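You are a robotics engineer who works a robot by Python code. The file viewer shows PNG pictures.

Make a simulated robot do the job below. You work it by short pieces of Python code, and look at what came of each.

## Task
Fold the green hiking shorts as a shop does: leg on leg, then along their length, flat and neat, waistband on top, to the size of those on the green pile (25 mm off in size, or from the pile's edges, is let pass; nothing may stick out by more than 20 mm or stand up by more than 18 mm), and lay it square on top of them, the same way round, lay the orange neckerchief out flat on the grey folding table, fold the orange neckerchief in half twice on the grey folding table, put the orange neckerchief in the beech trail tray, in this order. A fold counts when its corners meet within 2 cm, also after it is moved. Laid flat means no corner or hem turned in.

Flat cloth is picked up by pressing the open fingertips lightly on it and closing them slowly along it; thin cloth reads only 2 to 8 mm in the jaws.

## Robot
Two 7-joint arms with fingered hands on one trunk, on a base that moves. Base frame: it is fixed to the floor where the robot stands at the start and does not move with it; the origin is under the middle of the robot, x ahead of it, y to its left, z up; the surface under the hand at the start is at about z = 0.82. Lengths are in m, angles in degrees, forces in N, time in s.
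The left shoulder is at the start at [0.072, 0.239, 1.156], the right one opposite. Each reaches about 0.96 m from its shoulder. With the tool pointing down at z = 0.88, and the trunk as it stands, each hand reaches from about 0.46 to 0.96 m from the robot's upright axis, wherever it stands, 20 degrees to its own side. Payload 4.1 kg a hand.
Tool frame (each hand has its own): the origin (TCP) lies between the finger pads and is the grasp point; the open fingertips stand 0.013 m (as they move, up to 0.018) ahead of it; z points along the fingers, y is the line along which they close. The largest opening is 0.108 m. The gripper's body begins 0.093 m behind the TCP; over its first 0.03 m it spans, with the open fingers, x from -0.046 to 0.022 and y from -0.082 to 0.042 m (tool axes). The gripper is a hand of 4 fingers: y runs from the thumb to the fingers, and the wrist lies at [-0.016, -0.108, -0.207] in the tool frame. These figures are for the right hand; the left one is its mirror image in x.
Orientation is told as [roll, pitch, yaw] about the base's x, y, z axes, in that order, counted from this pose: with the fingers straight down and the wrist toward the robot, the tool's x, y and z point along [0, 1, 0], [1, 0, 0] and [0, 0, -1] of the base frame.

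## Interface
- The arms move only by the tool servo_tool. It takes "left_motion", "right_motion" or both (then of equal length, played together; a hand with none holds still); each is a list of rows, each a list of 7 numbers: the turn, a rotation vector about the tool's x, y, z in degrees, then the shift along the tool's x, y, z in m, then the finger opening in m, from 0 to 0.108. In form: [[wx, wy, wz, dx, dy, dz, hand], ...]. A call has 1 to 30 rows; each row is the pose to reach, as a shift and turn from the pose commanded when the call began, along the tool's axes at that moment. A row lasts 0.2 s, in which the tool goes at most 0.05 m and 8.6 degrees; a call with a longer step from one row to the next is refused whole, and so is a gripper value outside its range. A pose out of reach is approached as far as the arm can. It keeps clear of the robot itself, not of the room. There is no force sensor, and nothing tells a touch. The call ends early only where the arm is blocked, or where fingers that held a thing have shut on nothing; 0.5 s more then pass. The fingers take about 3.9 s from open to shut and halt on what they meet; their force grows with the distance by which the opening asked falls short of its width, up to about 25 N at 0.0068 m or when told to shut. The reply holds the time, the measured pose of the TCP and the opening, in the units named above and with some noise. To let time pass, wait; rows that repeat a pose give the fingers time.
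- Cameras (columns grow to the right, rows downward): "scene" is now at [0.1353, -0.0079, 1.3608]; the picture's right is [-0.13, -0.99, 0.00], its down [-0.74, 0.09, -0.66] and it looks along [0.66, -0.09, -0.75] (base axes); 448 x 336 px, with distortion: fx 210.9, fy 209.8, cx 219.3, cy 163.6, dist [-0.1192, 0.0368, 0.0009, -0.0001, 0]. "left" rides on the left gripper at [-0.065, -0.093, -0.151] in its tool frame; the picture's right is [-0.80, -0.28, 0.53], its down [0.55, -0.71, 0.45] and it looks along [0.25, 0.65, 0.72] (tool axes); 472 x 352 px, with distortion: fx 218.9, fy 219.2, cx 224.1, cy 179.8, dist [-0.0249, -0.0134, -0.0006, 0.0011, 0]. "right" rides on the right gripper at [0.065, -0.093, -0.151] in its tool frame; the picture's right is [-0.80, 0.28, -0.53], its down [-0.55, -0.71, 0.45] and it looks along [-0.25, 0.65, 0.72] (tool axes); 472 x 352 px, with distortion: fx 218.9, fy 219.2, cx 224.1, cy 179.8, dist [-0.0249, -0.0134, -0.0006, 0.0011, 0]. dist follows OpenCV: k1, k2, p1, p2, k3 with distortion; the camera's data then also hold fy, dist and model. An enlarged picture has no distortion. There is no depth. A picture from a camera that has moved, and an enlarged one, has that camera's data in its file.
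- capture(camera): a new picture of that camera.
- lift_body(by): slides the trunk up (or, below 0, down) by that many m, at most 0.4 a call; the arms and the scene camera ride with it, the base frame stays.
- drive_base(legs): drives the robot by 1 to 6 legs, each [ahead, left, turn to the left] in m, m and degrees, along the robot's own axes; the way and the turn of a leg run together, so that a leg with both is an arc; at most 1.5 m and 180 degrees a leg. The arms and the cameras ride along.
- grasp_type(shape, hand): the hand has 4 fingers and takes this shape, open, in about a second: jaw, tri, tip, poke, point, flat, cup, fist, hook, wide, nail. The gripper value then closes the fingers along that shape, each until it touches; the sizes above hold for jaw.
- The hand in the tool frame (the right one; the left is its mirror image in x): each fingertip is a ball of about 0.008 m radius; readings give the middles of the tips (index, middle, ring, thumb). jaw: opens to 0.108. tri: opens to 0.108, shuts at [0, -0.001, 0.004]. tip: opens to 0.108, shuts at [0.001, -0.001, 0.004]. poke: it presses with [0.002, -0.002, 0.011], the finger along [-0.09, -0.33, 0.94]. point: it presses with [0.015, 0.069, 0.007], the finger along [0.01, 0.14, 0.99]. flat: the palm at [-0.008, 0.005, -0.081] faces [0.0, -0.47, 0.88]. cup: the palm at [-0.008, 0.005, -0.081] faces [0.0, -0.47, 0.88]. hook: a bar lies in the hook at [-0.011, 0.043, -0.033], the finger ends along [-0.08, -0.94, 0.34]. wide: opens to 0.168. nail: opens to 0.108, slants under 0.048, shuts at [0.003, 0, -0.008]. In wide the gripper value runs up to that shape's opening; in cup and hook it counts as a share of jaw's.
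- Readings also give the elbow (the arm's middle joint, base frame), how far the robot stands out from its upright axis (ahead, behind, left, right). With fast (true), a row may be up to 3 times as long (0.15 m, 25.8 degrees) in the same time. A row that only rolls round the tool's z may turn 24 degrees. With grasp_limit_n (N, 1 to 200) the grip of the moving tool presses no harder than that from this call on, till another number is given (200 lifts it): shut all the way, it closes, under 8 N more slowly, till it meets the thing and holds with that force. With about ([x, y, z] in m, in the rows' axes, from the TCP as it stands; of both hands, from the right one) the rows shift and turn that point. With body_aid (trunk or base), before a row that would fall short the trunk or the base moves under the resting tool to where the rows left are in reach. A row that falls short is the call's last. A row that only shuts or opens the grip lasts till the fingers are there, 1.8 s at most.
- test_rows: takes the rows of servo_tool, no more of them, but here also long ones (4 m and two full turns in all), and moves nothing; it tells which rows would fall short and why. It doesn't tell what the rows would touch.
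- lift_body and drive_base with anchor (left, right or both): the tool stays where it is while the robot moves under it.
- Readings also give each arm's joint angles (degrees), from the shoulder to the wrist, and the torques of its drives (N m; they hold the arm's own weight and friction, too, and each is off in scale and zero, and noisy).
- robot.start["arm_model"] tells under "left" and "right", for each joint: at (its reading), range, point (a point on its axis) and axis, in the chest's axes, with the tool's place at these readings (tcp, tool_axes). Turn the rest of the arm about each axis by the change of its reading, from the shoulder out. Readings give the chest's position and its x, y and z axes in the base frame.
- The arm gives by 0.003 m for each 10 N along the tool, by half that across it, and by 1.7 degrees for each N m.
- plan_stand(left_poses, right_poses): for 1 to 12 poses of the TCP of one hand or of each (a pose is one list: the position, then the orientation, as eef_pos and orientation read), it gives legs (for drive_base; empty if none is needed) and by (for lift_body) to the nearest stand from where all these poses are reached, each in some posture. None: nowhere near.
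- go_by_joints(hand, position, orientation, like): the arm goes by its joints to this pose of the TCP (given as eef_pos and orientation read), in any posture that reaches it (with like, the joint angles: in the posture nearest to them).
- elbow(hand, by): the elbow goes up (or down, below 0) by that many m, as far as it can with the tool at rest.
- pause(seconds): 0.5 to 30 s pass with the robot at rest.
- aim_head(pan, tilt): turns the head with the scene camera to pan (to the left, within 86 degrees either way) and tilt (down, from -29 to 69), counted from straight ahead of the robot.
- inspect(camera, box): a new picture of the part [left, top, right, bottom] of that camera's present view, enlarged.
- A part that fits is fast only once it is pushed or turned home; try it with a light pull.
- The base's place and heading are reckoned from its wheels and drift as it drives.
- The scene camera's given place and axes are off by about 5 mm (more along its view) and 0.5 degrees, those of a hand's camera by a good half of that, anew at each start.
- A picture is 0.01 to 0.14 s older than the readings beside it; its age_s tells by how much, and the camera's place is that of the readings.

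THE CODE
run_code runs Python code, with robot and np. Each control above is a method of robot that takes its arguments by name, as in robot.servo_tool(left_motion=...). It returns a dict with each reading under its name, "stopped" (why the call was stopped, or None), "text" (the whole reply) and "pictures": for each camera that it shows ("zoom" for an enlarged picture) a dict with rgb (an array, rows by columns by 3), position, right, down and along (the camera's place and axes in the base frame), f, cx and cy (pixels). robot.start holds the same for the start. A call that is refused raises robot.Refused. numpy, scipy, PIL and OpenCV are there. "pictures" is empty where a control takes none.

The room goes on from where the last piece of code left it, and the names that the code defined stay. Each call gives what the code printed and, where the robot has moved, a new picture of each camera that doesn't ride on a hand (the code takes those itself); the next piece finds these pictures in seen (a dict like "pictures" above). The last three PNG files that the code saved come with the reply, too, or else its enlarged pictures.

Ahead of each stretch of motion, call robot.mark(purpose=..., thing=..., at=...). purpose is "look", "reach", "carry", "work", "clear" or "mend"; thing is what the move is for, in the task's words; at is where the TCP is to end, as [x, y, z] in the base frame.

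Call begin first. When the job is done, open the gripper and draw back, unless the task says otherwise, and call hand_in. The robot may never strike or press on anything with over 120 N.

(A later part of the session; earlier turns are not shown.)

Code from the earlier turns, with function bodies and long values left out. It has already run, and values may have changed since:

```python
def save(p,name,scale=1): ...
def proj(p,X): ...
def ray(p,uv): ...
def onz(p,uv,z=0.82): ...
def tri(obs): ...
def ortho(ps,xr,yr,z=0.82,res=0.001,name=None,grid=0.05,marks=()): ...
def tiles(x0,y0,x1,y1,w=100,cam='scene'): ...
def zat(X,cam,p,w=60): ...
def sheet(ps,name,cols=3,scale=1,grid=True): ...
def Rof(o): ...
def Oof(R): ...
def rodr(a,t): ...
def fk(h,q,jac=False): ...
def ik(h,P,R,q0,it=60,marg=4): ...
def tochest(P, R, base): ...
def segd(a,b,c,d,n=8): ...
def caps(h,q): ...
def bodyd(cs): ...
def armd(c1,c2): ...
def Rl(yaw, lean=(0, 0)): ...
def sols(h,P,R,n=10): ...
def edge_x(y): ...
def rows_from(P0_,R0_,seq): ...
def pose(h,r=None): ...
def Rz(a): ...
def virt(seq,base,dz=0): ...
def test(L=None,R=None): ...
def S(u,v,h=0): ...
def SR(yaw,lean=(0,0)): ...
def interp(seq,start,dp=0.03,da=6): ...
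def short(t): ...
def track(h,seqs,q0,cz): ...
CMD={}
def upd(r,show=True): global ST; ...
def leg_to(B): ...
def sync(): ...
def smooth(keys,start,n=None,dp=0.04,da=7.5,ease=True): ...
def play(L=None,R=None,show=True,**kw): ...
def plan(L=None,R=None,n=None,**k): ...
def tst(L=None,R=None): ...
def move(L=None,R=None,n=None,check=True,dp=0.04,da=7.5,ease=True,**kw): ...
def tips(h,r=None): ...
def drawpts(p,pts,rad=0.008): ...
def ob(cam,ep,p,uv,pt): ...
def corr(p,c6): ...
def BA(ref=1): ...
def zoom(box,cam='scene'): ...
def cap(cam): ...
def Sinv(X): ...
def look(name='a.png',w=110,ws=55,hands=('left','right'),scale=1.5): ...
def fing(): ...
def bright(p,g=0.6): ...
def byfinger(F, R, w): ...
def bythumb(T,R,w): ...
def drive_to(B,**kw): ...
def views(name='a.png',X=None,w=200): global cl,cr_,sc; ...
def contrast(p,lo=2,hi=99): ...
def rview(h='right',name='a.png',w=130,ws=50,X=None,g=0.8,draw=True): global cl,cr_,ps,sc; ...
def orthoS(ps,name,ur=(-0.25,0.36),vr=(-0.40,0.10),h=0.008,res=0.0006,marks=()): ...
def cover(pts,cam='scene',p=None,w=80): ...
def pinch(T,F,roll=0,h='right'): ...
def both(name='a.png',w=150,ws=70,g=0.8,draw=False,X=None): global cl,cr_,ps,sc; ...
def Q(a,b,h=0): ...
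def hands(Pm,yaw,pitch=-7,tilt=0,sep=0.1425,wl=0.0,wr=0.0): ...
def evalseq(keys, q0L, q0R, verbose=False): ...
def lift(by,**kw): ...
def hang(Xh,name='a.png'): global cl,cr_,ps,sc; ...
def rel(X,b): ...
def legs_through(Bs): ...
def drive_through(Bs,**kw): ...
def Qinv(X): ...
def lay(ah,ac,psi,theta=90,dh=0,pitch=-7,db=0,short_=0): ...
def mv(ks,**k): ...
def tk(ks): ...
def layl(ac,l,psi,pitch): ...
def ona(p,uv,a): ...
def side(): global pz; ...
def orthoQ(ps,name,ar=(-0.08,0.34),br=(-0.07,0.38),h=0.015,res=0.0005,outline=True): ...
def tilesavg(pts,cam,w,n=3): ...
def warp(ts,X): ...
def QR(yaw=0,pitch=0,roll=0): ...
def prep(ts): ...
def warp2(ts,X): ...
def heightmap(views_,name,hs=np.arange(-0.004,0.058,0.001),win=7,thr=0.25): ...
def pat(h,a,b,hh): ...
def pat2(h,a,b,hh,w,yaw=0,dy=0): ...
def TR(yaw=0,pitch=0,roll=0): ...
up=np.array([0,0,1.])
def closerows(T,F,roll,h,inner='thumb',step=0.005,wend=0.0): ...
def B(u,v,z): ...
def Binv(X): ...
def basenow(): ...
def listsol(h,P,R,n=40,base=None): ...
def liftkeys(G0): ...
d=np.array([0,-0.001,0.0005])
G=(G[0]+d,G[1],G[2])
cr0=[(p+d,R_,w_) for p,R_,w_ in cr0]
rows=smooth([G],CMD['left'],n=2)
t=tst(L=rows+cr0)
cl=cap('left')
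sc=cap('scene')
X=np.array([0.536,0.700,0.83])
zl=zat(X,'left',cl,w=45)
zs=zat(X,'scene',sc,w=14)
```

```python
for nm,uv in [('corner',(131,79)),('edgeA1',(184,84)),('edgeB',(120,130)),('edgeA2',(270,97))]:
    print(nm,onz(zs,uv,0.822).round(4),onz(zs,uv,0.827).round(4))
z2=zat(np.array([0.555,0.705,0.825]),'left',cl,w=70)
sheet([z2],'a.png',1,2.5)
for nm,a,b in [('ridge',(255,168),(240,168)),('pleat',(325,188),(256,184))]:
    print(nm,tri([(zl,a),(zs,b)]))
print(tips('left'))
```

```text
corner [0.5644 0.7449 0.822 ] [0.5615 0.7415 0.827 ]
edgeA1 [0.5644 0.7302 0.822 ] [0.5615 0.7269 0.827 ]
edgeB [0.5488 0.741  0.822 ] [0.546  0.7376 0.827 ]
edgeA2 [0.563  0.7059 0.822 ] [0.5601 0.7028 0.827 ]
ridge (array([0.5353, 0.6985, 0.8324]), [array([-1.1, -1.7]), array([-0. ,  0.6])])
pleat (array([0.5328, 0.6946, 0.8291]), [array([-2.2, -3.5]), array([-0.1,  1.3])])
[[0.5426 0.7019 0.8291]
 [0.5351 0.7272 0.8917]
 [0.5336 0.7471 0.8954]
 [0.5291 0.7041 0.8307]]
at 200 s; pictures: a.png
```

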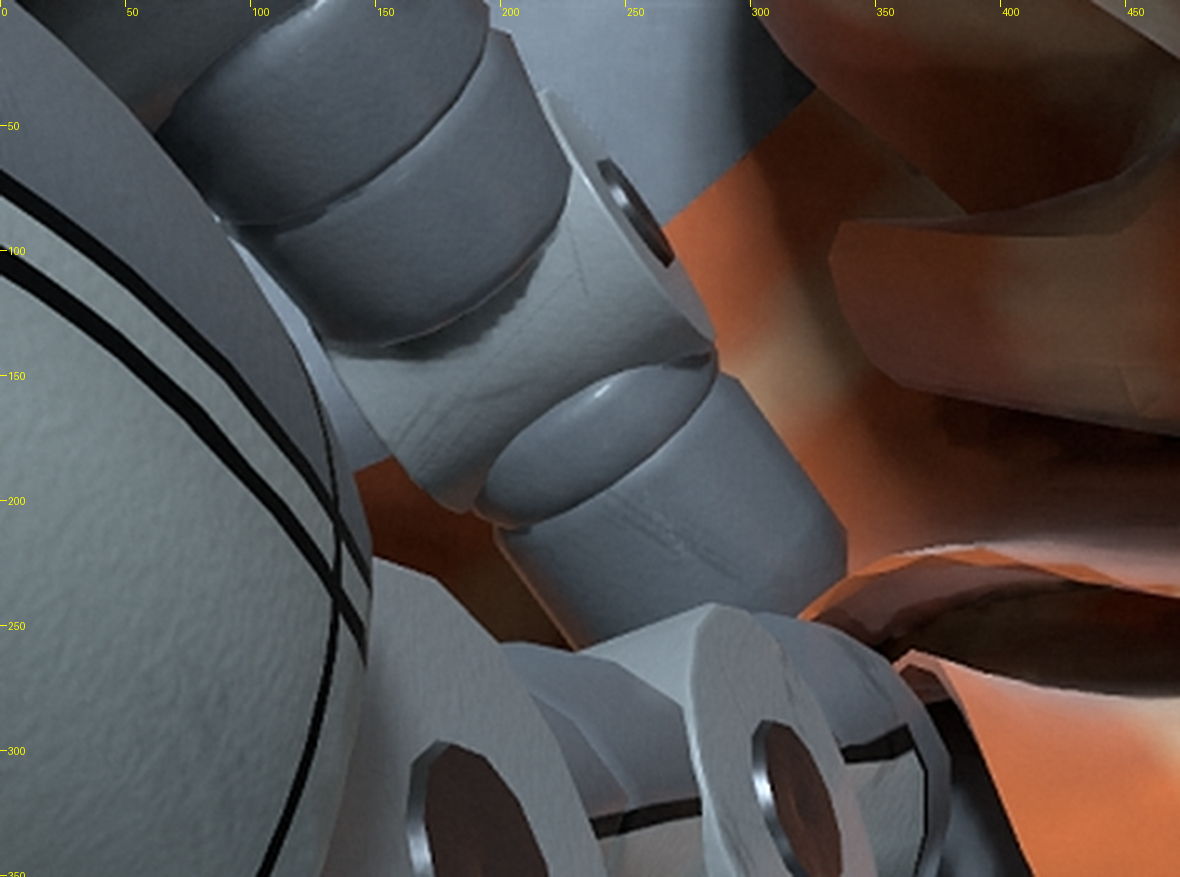

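```python
P,R,w=CMD['left']
T0=np.array([0.522,0.701,0.8268]); F0=np.array([0.557,0.735,0.8264])
G=pinch(T0,F0,12,'left'); print(G[0],Oof(G[1]),G[2])
robot.mark(purpose='mend',thing='orange neckerchief',at=[float(v) for v in G[0]])
first=[(P+up*0.002,R,0.012),(P+up*0.008,R,0.018),(P+up*0.018,R,0.024)]
rows=first+smooth([(G[0]+up*0.024,G[1],G[2])],first[-1],da=8)
t=tst(L=rows+[G]); print(len(rows),t)
if t.startswith('every'):
    r=play(L=rows)
    print(tips('left'))
    rview('left','a.png',w=130,ws=30,draw=False)
    cl=cap('left'); sc=cap('scene')
```

```text
[0.5398 0.7178 0.8297] [-12.       0.4697  44.1697] 0.03529713106320908
11 every row is in reach
t 203.3 stopped None base [0.0597, 0.3012, -11.3] chest [0.0616, 0.3034, 1.2647]
  left [0.5405, 0.7182, 0.8539] [-11.7, 0.5, 44.2] w 0.036 q [22.4, 97.7, -85.9, 131.2, -2.6, -59.4, 152.8]
  right [0.6998, -0.1281, 0.9729] [17.1, -0.6, 14.9] w 0.0964 q [63.7, 67.3, -71.7, 91.4, 98.0, -37.4, 10.2]
  err left [0.0007 0.0004 0.0002] [0.2 0.2 0. ]
["left joints allow a turn about the tool's z of: [50.0, -70.0]"]
[[0.5581 0.735  0.8501]
 [0.5243 0.7297 0.9017]
 [0.5084 0.7406 0.9076]
 [0.5209 0.7014 0.8507]]
at 203 s; pictures: scene, a.png
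```

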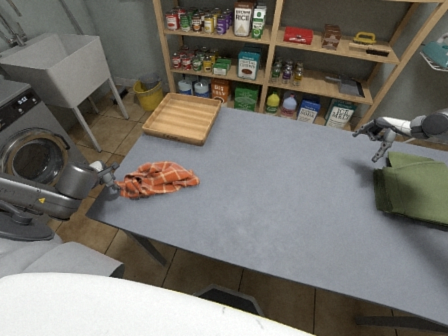

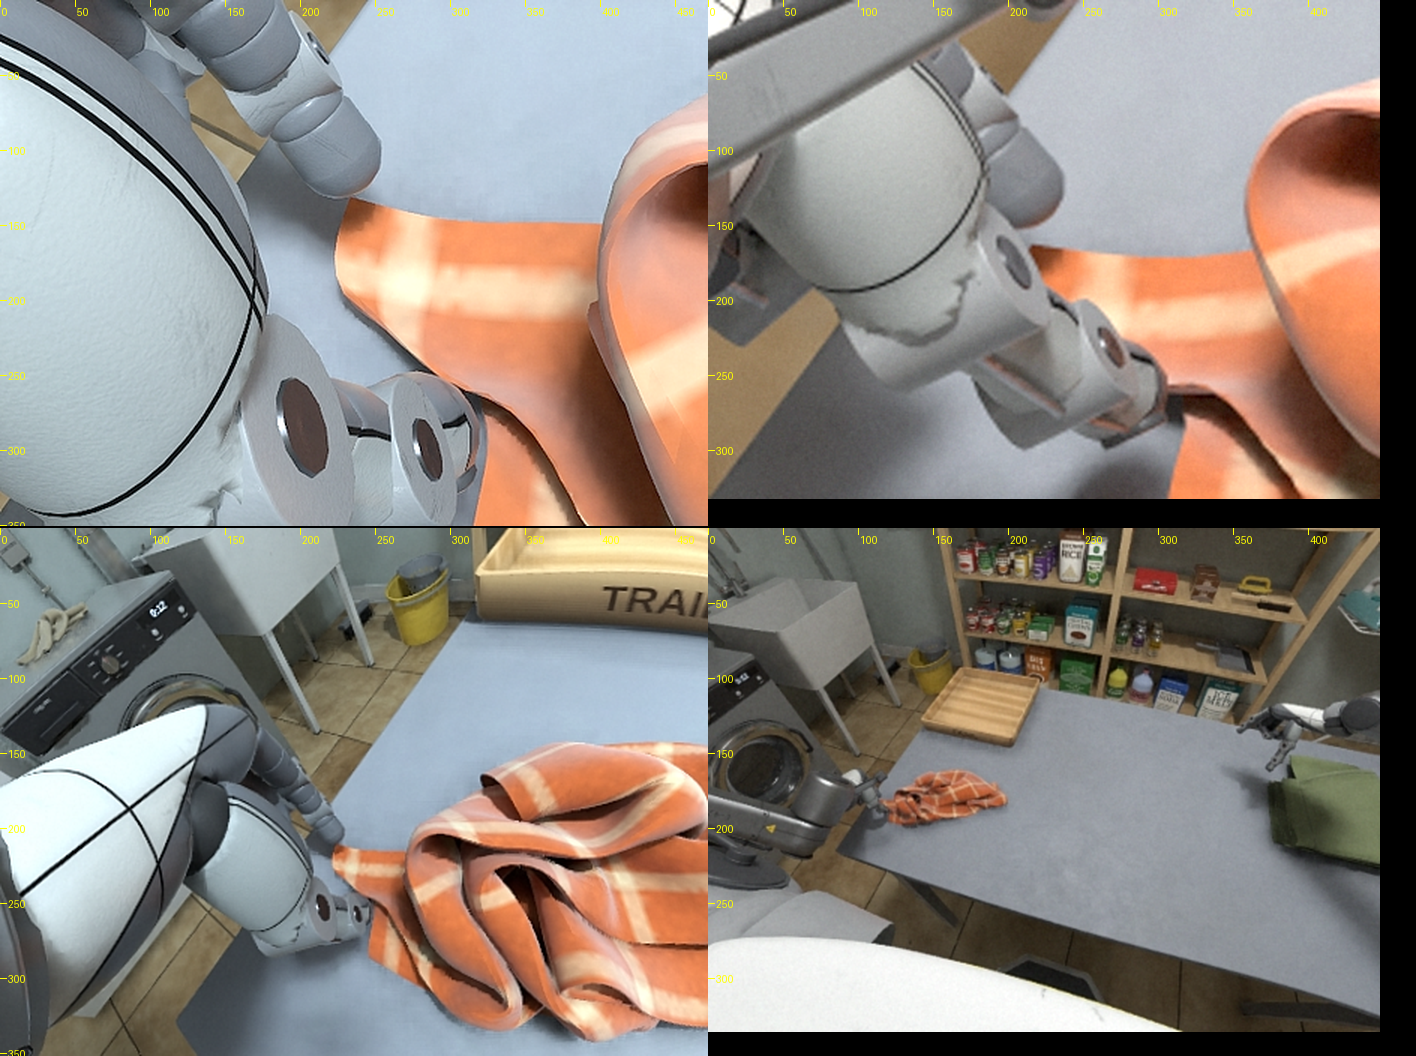

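```python
ps=tiles(210,195,300,310,w=55,cam='left')
o=ortho(ps,(0.48,0.60),(0.64,0.77),z=0.823,res=0.00015,name='b.png',grid=0.01,marks=[[*T0[:2],0.823],[*F0[:2],0.823]])
X=np.array([0.545,0.715,0.825])
zl=zat(X,'left',cl,w=70); zs=zat(X,'scene',sc,w=22)
sheet([zl,zs],'a.png',2,2)
```

```text
at 203 s; pictures: b.png, a.png
```

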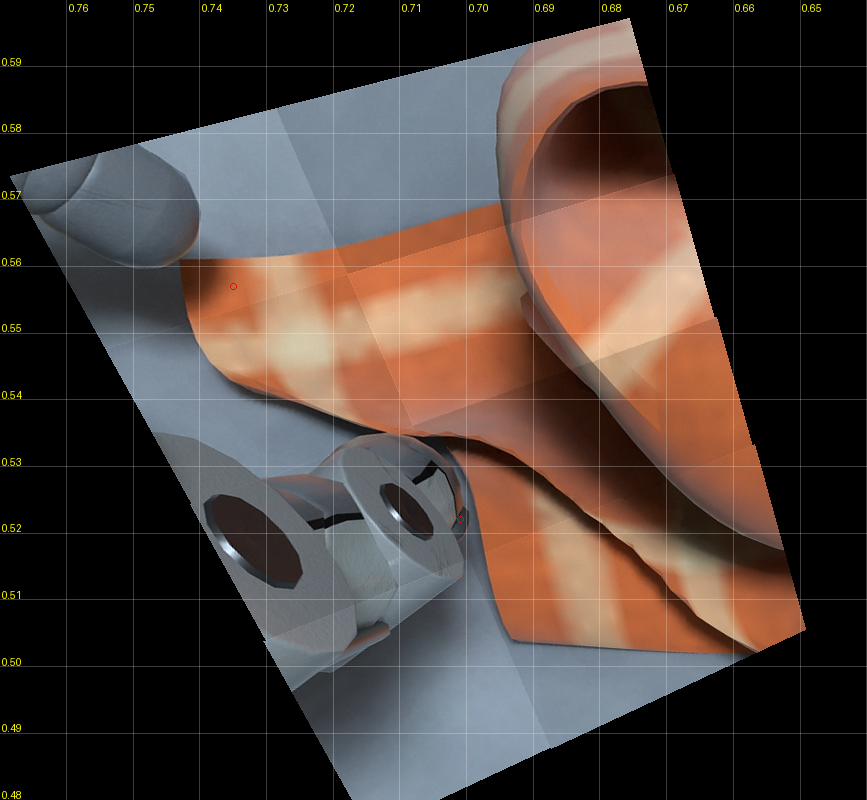

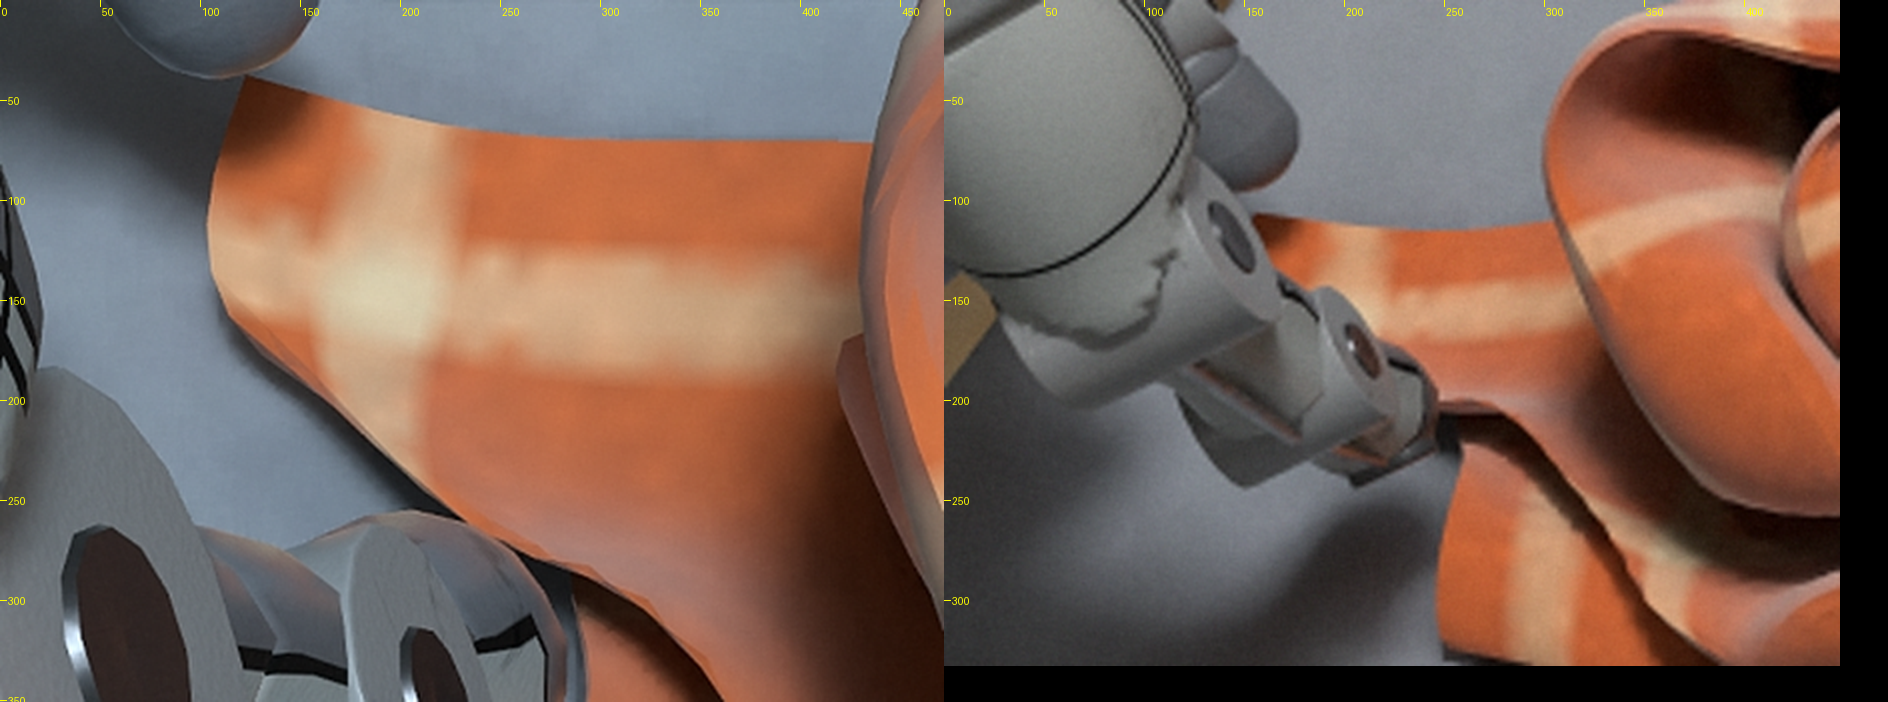

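```python
T0=np.array([0.5335,0.6835,0.8282]); F0=np.array([0.5545,0.7355,0.8262])
G=pinch(T0,F0,12,'left'); print(G[0],Oof(G[1]),G[2])
robot.mark(purpose='mend',thing='orange neckerchief',at=[float(v) for v in G[0]])
# turn about the index first so the thumb comes in clear of the heap's overhang
mid=pinch(T0+np.array([-0.005,0.004,0.018]),F0+np.array([0.001,0.001,0.018]),12,'left')
rows=smooth([mid,(G[0]+up*0.006,G[1],G[2]),G],CMD['left'],n=8)
cr0=closerows(T0,F0,12,'left',inner='thumb',step=0.005)
t=tst(L=rows+[G]+cr0); print(len(rows),t)
if t.startswith('every'):
    r=play(L=rows+[G]+cr0+[cr0[-1]])
    print(tips('left'))
    rview('left','a.png',w=90,ws=30,draw=False)
```

```text
[0.5444 0.7095 0.8303] [-12.       2.0425  68.0089] 0.042615951386392854
8 every row is in reach
t 207.6 stopped None base [0.0597, 0.3012, -11.3] chest [0.0613, 0.3029, 1.2637]
  left [0.538, 0.6897, 0.8327] [-12.1, 1.8, 68.3] w 0.0139 q [28.1, 86.7, -86.1, 134.4, 14.5, -82.2, 166.4]
  right [0.6996, -0.1284, 0.9728] [17.2, -0.6, 14.9] w 0.0964 q [63.8, 67.4, -71.7, 91.5, 98.0, -37.5, 10.2]
  err left [ 0.0016 -0.      0.0024] [ 0.2 -0.2  0.3]
["left joints allow a turn about the tool's z of: [90.0, -40.0]"]
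[[0.5421 0.6943 0.8316]
 [0.5178 0.6974 0.8934]
 [0.4994 0.7034 0.8967]
 [0.5376 0.6842 0.8334]]
at 208 s; pictures: scene, a.png
```

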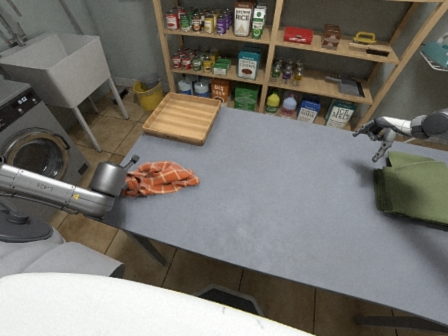

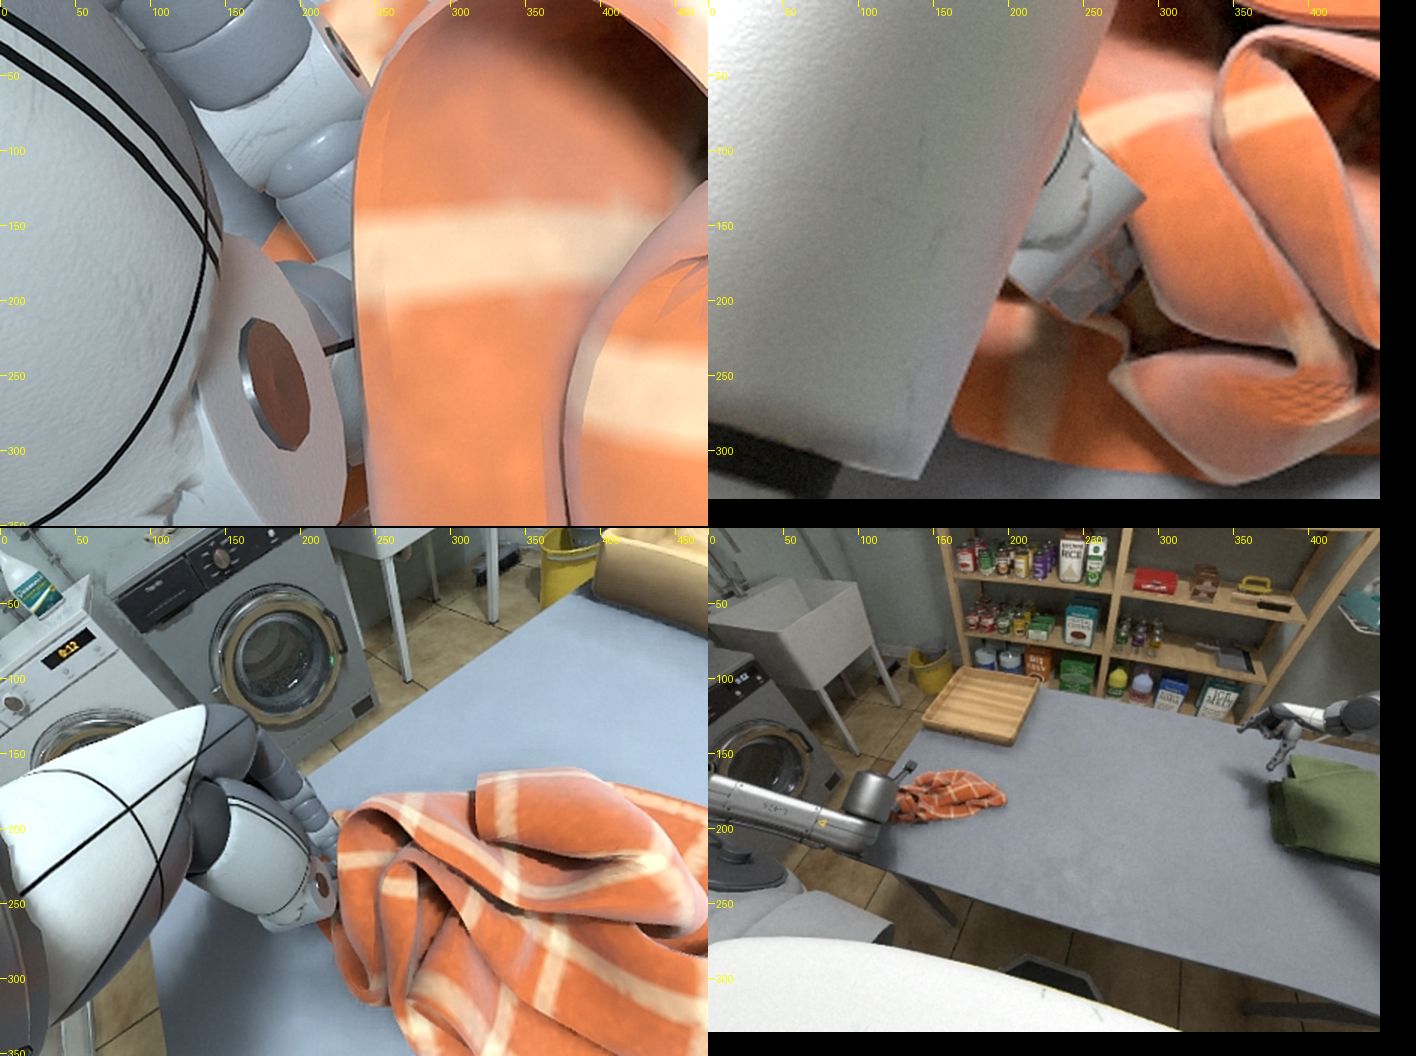

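```python
P,R,w=CMD['left']
robot.mark(purpose='carry',thing='orange neckerchief',at=[0.62,0.38,1.40])
R2=Rz(-10)@R
rows=[(P+up*0.004,R,0.0),(P+up*0.012+np.array([0,0.004,0]),R,0.0),(P+up*0.026+np.array([0,0.009,0]),Rz(-4)@R,0.0),(P+up*0.04+np.array([0,0.012,0]),R2,0.0)]
t=tst(L=rows); print(t)
if t.startswith('every'):
    r=play(L=rows)
    print(tips('left'))
    rview('left','a.png',w=90,ws=30,draw=False)
```

```text
every row is in reach
STOPPED stopped in row 4 (left hand): the held thing left the tool; the commanded pose is now the measured one
clock: 209.1
left_eef_pos: [0.5377, 0.7015, 0.8705]
left_orientation: [-11.7, 1.8, 58.3]
left_width: 0.0
left_shape: tip
left_fingertips: [[-0.0017, 0.006, 0.0037], [0.0088, -0.0042, -0.0513], [0.0268, -0.0069, -0.0602], [-0.0005, -0.0068, 0.0028]]
left_joint angles: [27.5, 95.3, -85.5, 137.8, 10.5, -73.4, 158.3]
left_joint torques: [8.26, 16.17, 5.42, 3.17, -1.13, -0.57, 0.1]
left_elbow: [0.31, 0.884, 1.283]
right_eef_pos: [0.7, -0.1281, 0.9727]
right_orientation: [17.2, -0.6, 14.9]
right_width: 0.0964
right_shape: tip
right_fingertips: [[0.0001, 0.0559, 0.0042], [-0.0089, -0.004, -0.0505], [-0.0274, -0.008, -0.0592], [-0.0076, -0.0563, 0.0027]]
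right_joint angles: [63.8, 67.4, -71.7, 91.5, 98.0, -37.5, 10.2]
right_joint torques: [17.71, 14.68, 9.94, -1.03, -1.16, 1.12, 0.28]
right_elbow: [0.28, -0.283, 1.252]
left joints allow a turn about the tool's z of: [70.0, -30.0]
trunk travel left (down, up): [-0.771, 0.169]
robot x, y, heading: [0.0597, 0.3012, -11.3]
stands out: [0.78, 0.29, 0.7, 0.6]
chest position: [0.0618, 0.3033, 1.2636]
chest axes: [[0.9802, -0.1982, -0.0034], [0.1982, 0.9802, -0.0004], [0.0035, -0.0003, 1.0]]
head pan, tilt: [18.0, 51.9]
stopped in row 4 (left hand): the held thing left the tool; the commanded pose is now the measured one
t 209.1 stopped stopped in row 4 (left hand): the held thing left the tool; the commanded pose is now the measured one base [0.0597, 0.3012, -11.3] chest [0.0618, 0.3033, 1.2636]
  left [0.5377, 0.7015, 0.8705] [-11.7, 1.8, 58.3] w 0.0 q [27.5, 95.3, -85.5, 137.8, 10.5, -73.4, 158.3]
  right [0.7, -0.1281, 0.9727] [17.2, -0.6, 14.9] w 0.0964 q [63.8, 67.4, -71.7, 91.5, 98.0, -37.5, 10.2]
  err left [0. 0. 0.] [0. 0. 0.]
["left joints allow a turn about the tool's z of: [70.0, -30.0]", 'stopped in row 4 (left hand): the held thing left the tool; the commanded pose is now the measured one']
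[[0.5429 0.7052 0.867 ]
 [0.5201 0.7092 0.9191]
 [0.5022 0.7173 0.9242]
 [0.535  0.6951 0.8681]]
at 209 s; pictures: scene, a.png
```

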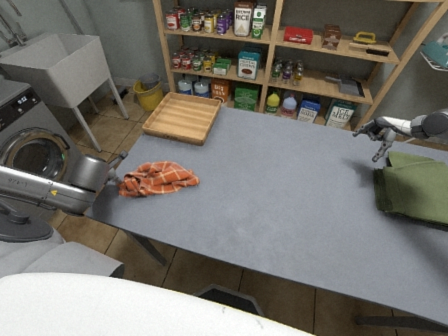

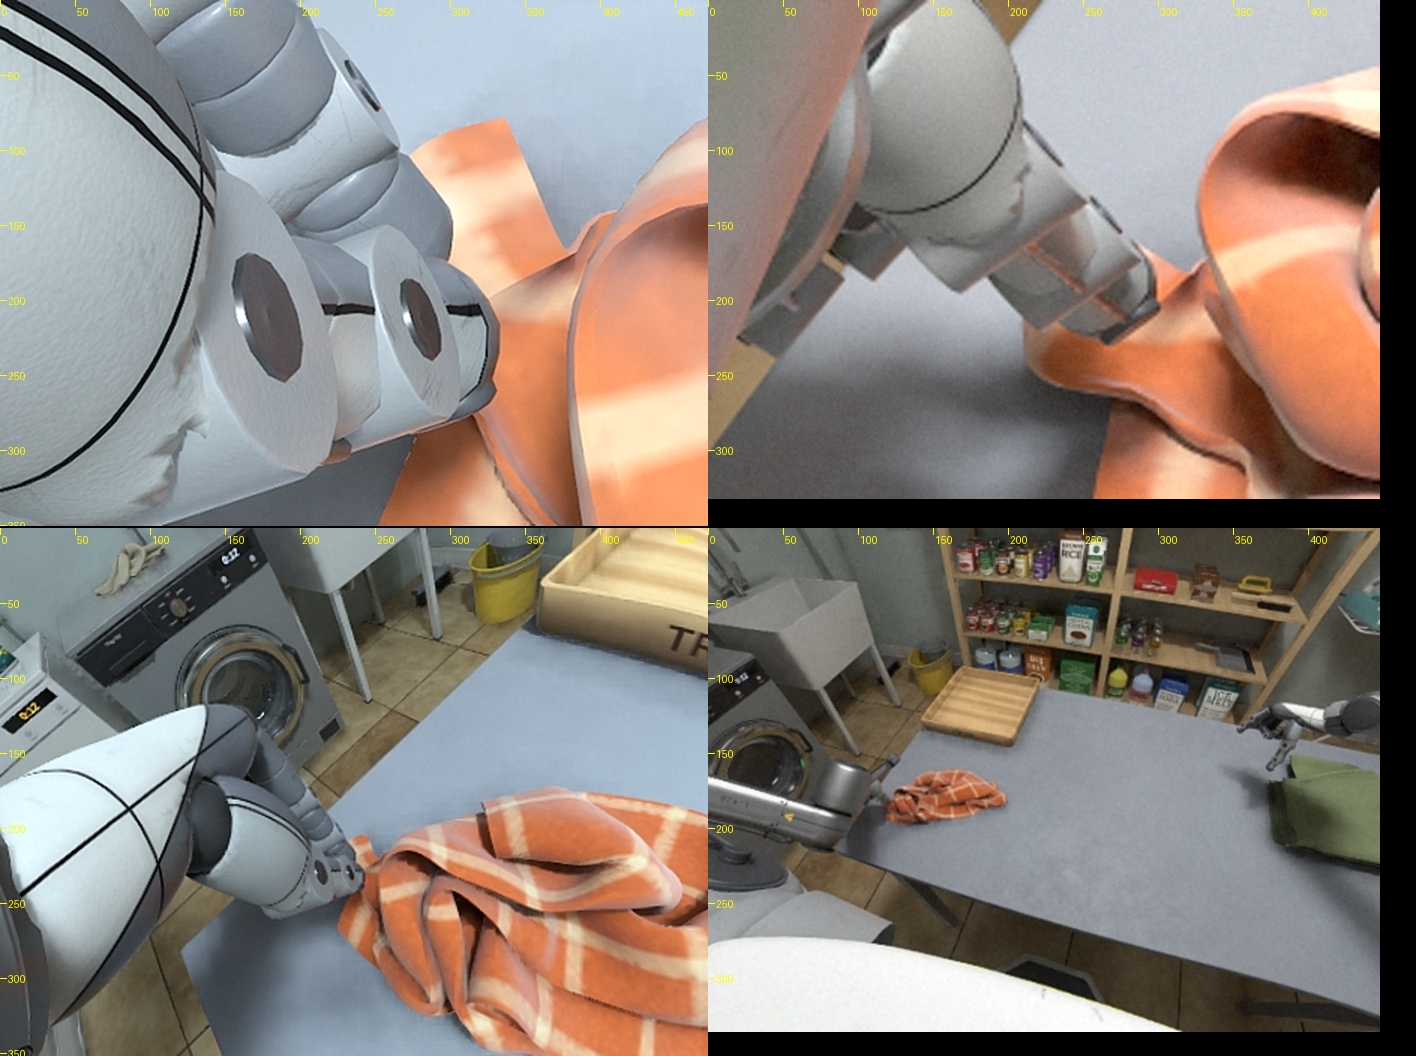

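```python
cl=cap('left'); sc=cap('scene')
ps=tiles(215,170,472,352,w=70,cam='left')
o=ortho(ps,(0.46,0.70),(0.52,0.77),z=0.83,res=0.00022,name='b.png',grid=0.02)
zl=zoom([200,150,472,352],'left'); zs=zat(np.array([0.57,0.62,0.84]),'scene',sc,w=70)
sheet([zl,zs],'a.png',2,2)
```

```text
at 209 s; pictures: b.png, a.png
```

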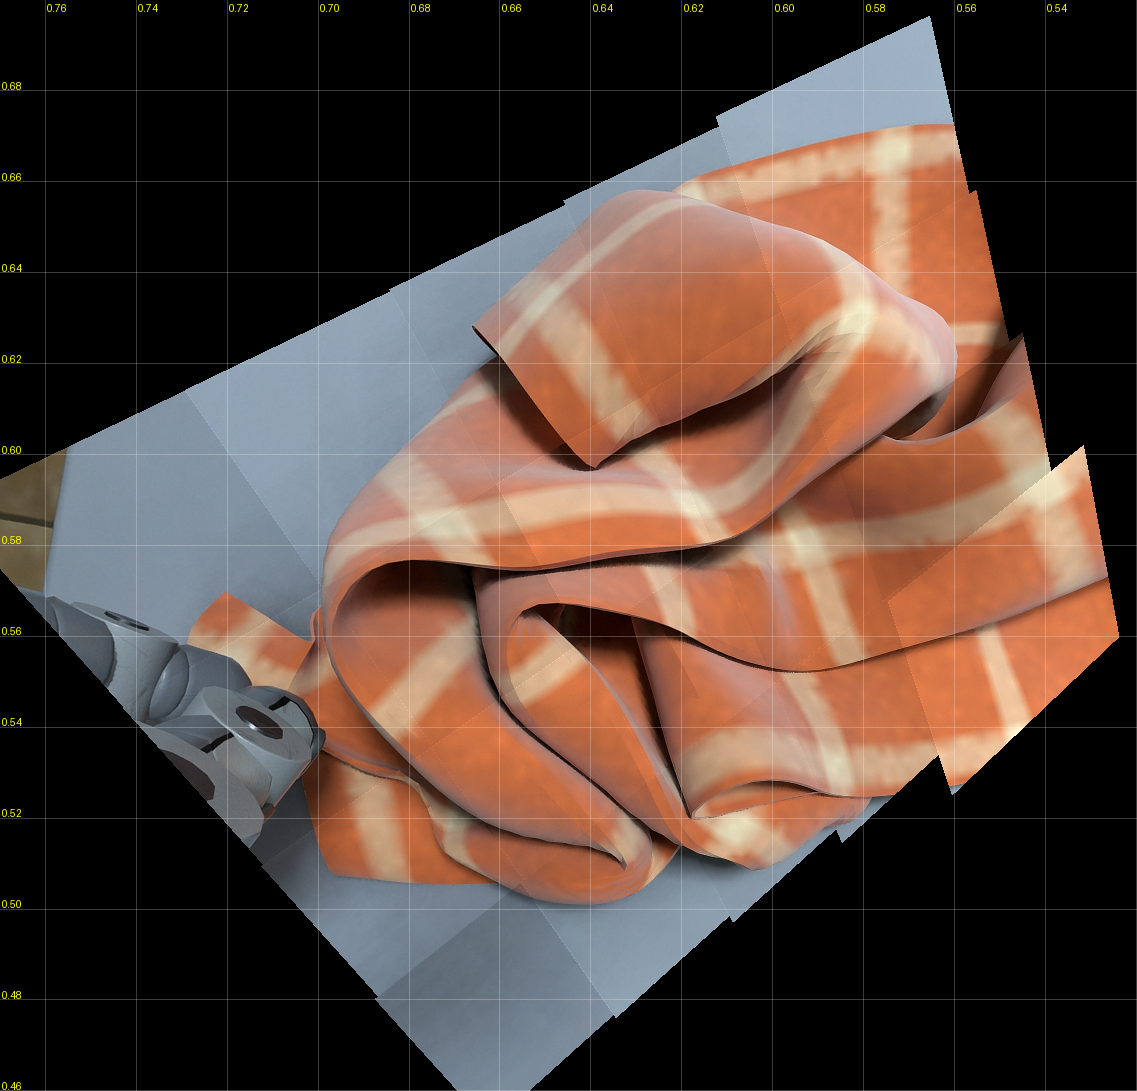

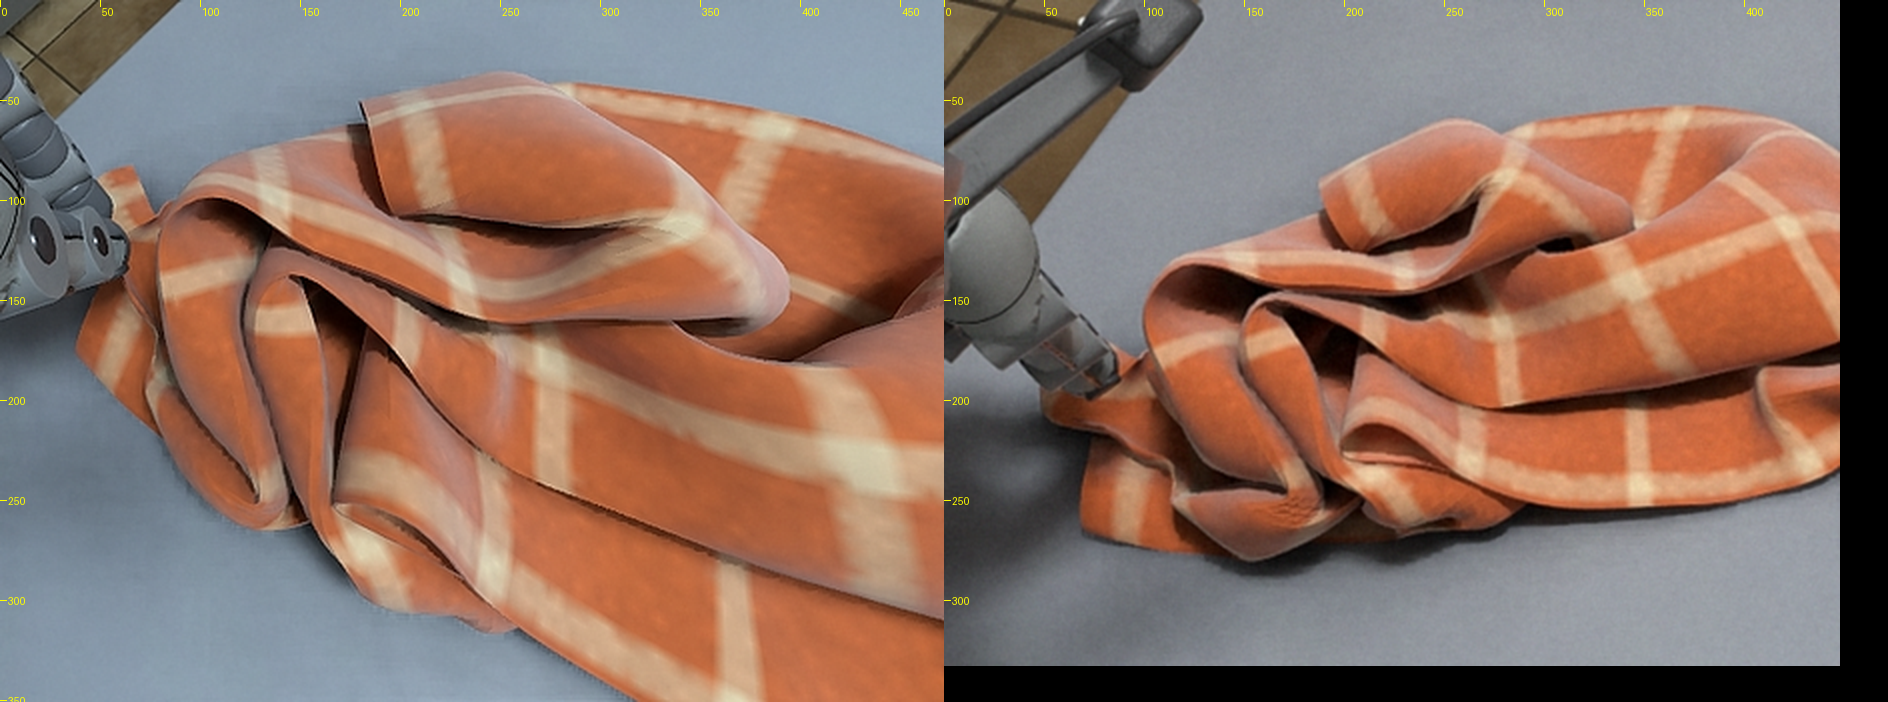

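```python
for nm,a,b in [('edge top',(181,51),(188,91)),('edge near',(199,107),(206,124)),('apex',(252,36),(257,60)),('nose',(393,145),(344,110)),('cross near',(338,112),(283,90)),('cross top',(205,52),(203,86)),('lowcross',(231,138),(231,131)),('lowcross2',(135,91),(147,128)),('looptop',(110,98),(127,133)),('stripe end',(218,107),(217,116))]:
    X,e=tri([(zl,a),(zs,b)]); print(nm,X.round(4),np.round(e,1).tolist())
X=np.array([0.61,0.635,0.86])
zl2=zat(X,'left',cl,w=120); zs2=zat(X,'scene',sc,w=28)
sheet([zl2,zs2],'a.png',2,2)
```

```text
edge top [0.6144 0.6588 0.8544] [[-1.1, 0.8], [0.8, -1.0]]
edge near [0.5843 0.6339 0.8653] [[-0.2, 0.1], [0.2, -0.2]]
apex [0.6508 0.6328 0.8401] [[0.7, -1.0], [-0.2, 1.0]]
nose [0.6148 0.5648 0.8477] [[-0.1, 0.1], [0.0, -0.1]]
cross near [0.6018 0.5896 0.8811] [[0.1, -0.1], [-0.0, 0.1]]
cross top [0.6128 0.6454 0.8647] [[-2.2, 2.1], [1.2, -2.3]]
lowcross [0.5767 0.6156 0.8705] [[1.9, -1.0], [-1.1, 1.2]]
lowcross2 [0.5739 0.6626 0.8717] [[-1.0, 0.2], [0.9, -0.4]]
looptop [0.5613 0.6662 0.8834] [[0.9, 0.0], [-0.8, 0.2]]
stripe end [0.5862 0.6262 0.8716] [[0.1, -0.0], [-0.0, 0.1]]
at 209 s; pictures: a.png
```

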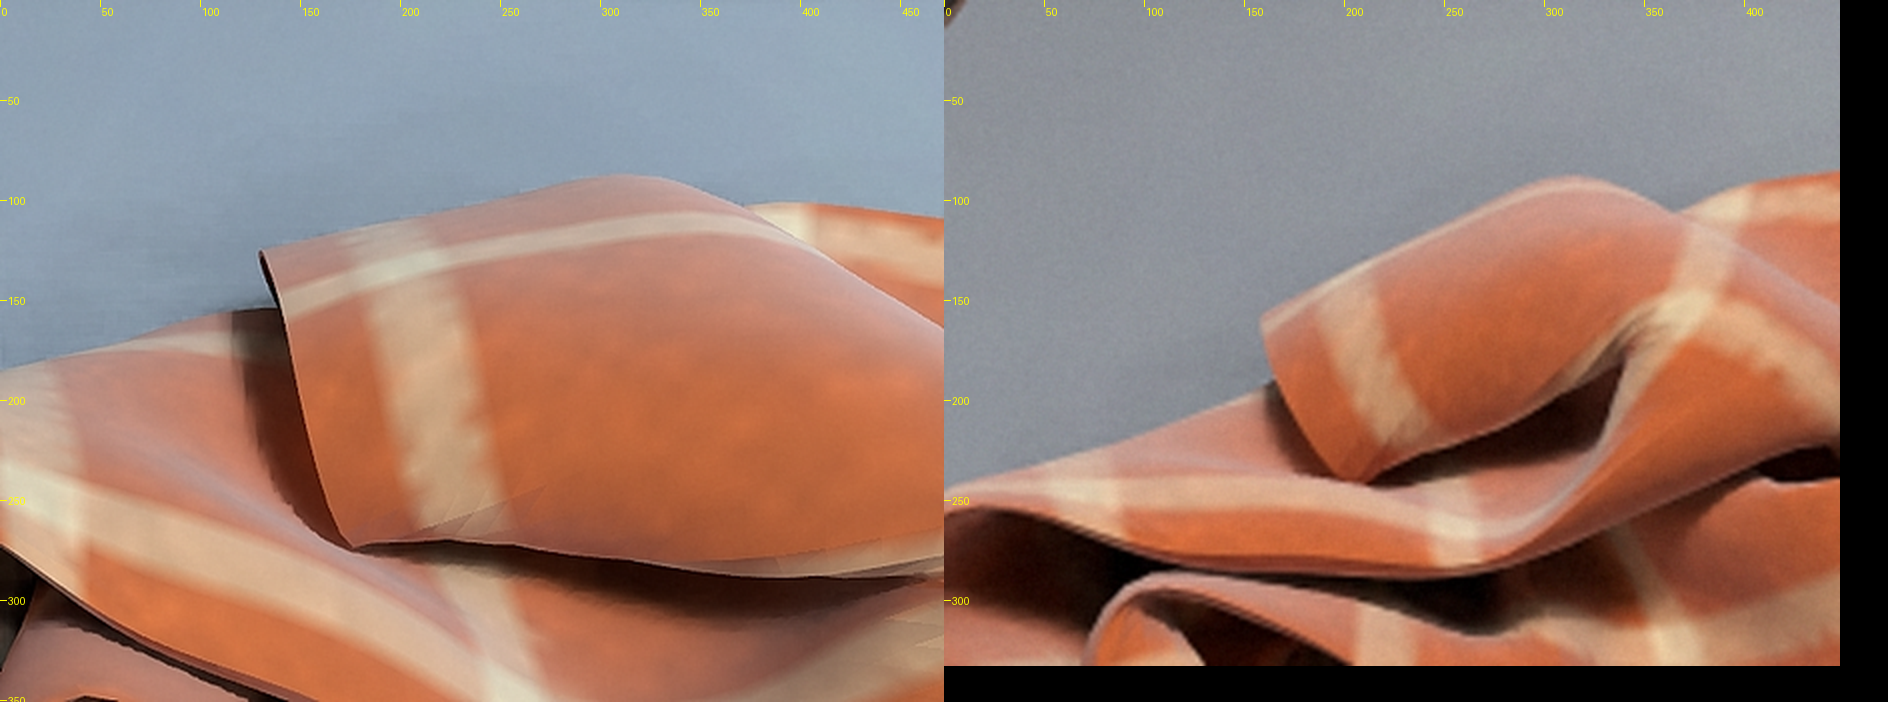

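```python
T0=np.array([0.578,0.607,0.855]); F0=np.array([0.650,0.659,0.837])
G=pinch(T0,F0,12,'left'); print(G[0],Oof(G[1]),G[2])
robot.mark(purpose='reach',thing='orange neckerchief',at=[float(v) for v in G[0]])
P,R,w=CMD['left']
rows=smooth([(P+np.array([0.005,0,0.04]),Rz(-6)@R,0.02),(np.array([0.585,0.66,0.928]),G[1],0.06),(G[0]+up*0.055,G[1],G[2]),(G[0]+up*0.03,G[1],G[2]),G],CMD['left'],n=18)
rows=[(p,R_,min(G[2],0.0062*(i+1))) for i,(p,R_,w_) in enumerate(rows)]
print(np.array([[*p,w_] for p,_,w_ in rows]).round(3))
t=tst(L=rows); print(len(rows),t)
if t.startswith('every'):
    r=play(L=rows)
    print(tips('left'))
    rview('left','a.png',w=150,ws=40,draw=False)
```

```text
[0.6147 0.6331 0.8491] [-12.      11.4569  35.8377] 0.07712008607367361
[[0.538 0.702 0.882 0.006]
 [0.539 0.702 0.893 0.012]
 [0.541 0.702 0.904 0.019]
 [0.543 0.701 0.911 0.025]
 [0.546 0.7   0.915 0.031]
 [0.551 0.696 0.919 0.037]
 [0.557 0.689 0.922 0.043]
 [0.565 0.68  0.925 0.05 ]
 [0.575 0.671 0.927 0.056]
 [0.584 0.661 0.928 0.062]
 [0.596 0.65  0.924 0.068]
 [0.61  0.638 0.914 0.074]
 [0.615 0.633 0.904 0.077]
 [0.615 0.633 0.891 0.077]
 [0.615 0.633 0.878 0.077]
 [0.615 0.633 0.867 0.077]
 [0.615 0.633 0.858 0.077]
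 [0.615 0.633 0.849 0.077]]
18 every row is in reach
t 213.1 stopped None base [0.0597, 0.3012, -11.3] chest [0.0622, 0.3032, 1.2642]
  left [0.6149, 0.633, 0.8489] [-12.1, 11.5, 36.1] w 0.0782 q [34.6, 88.2, -80.9, 126.1, 23.0, -54.3, 131.4]
  right [0.6999, -0.1281, 0.9728] [17.1, -0.6, 14.9] w 0.0964 q [63.7, 67.4, -71.7, 91.6, 98.0, -37.4, 10.3]
  err left [ 0.0002 -0.0001 -0.0002] [-0.1 -0.   0.3]
["left joints allow a turn about the tool's z of: [360.0, -80.0]"]
[[0.6517 0.6581 0.836 ]
 [0.608  0.6519 0.8971]
 [0.5951 0.6666 0.9025]
 [0.5747 0.6094 0.8547]]
at 213 s; pictures: scene, a.png
```

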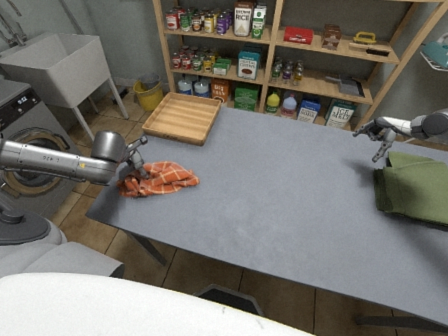

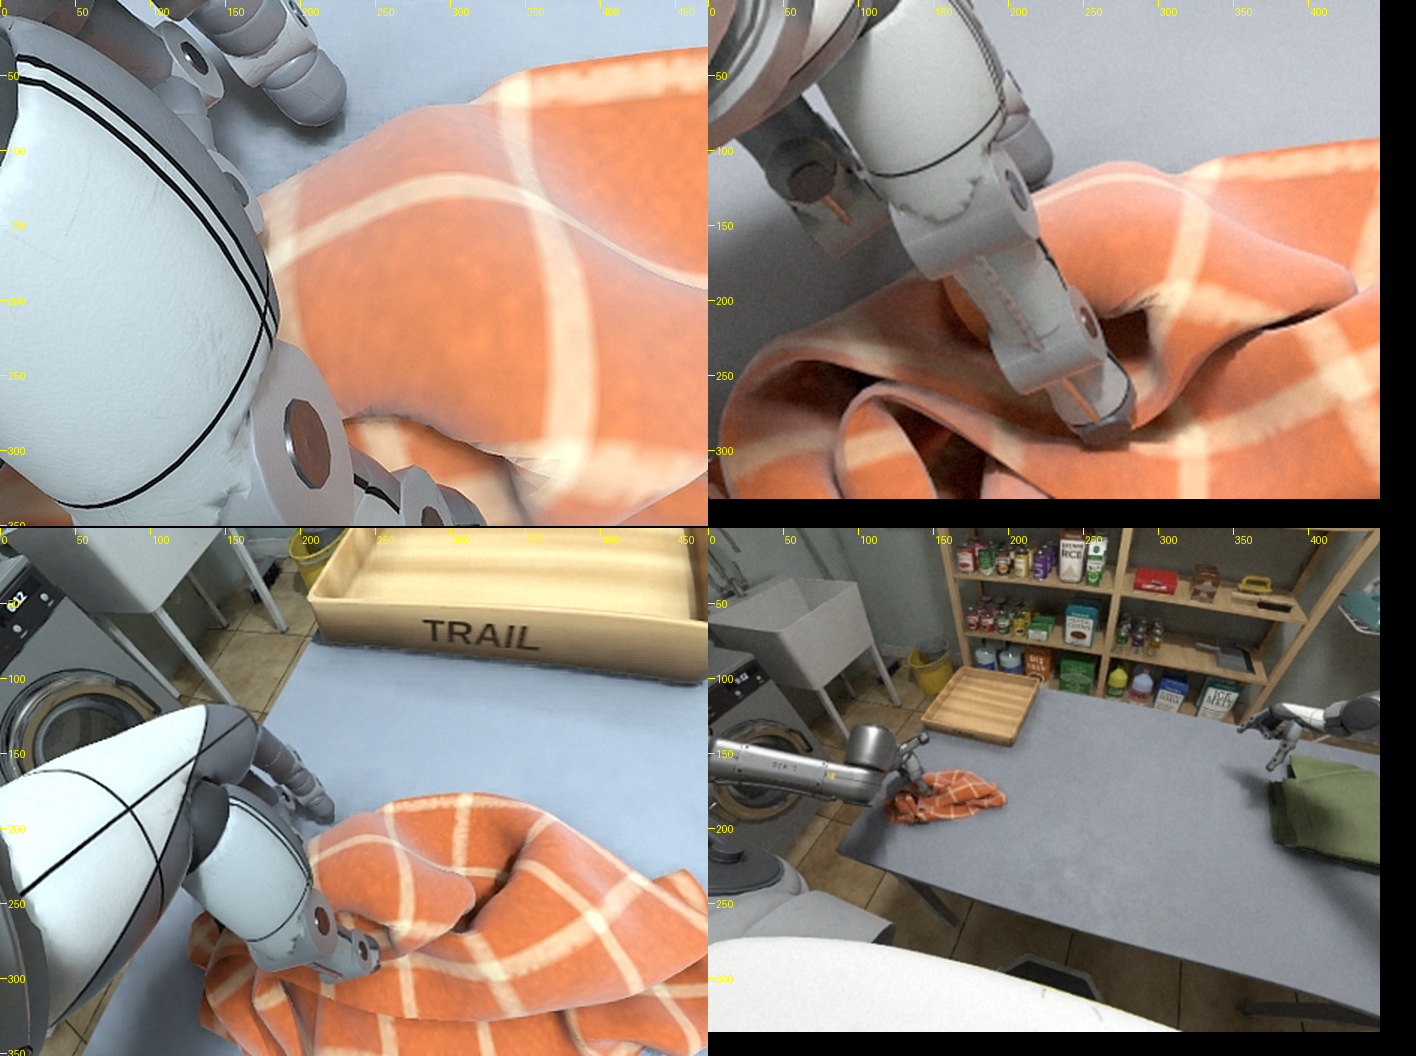

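```python
P,R,w=CMD['left']
ws=list(np.arange(w-0.006,0.002,-0.006))+[0.0]
rows=[(P-up*0.005*min(1,(i+1)/6),R,float(w_)) for i,w_ in enumerate(ws)]
rows+= [rows[-1]]
P1=rows[-1][0]
robot.mark(purpose='carry',thing='orange neckerchief',at=[0.62,0.38,1.36])
rows+=[(P1+up*0.008,R,0.0),(P1+up*0.022,R,0.0),(P1+up*0.04,Rz(-3)@R,0.0),(P1+up*0.06,Rz(-7)@R,0.0)]
t=tst(L=rows); print(len(rows),t)
if t.startswith('every'):
    r=play(L=rows)
    print(tips('left'))
    rview('left','a.png',w=110,ws=40,draw=False)
```

```text
18 every row is in reach
t 219.4 stopped None base [0.0597, 0.3012, -11.3] chest [0.0621, 0.3033, 1.2642]
  left [0.6147, 0.6331, 0.9041] [-12.0, 11.5, 28.9] w 0.0092 q [38.2, 95.0, -79.0, 131.1, 29.7, -50.9, 121.3]
  right [0.7, -0.1281, 0.9727] [17.1, -0.6, 14.9] w 0.0964 q [63.7, 67.4, -71.7, 91.5, 98.0, -37.4, 10.3]
  err left [-0.  0.  0.] [-0.   0.   0.1]
["left joints allow a turn about the tool's z of: [360.0, -80.0]"]
[[0.6235 0.6345 0.9001]
 [0.6126 0.6564 0.9635]
 [0.6019 0.6732 0.9673]
 [0.6088 0.6271 0.9036]]
at 219 s; pictures: scene, a.png
```

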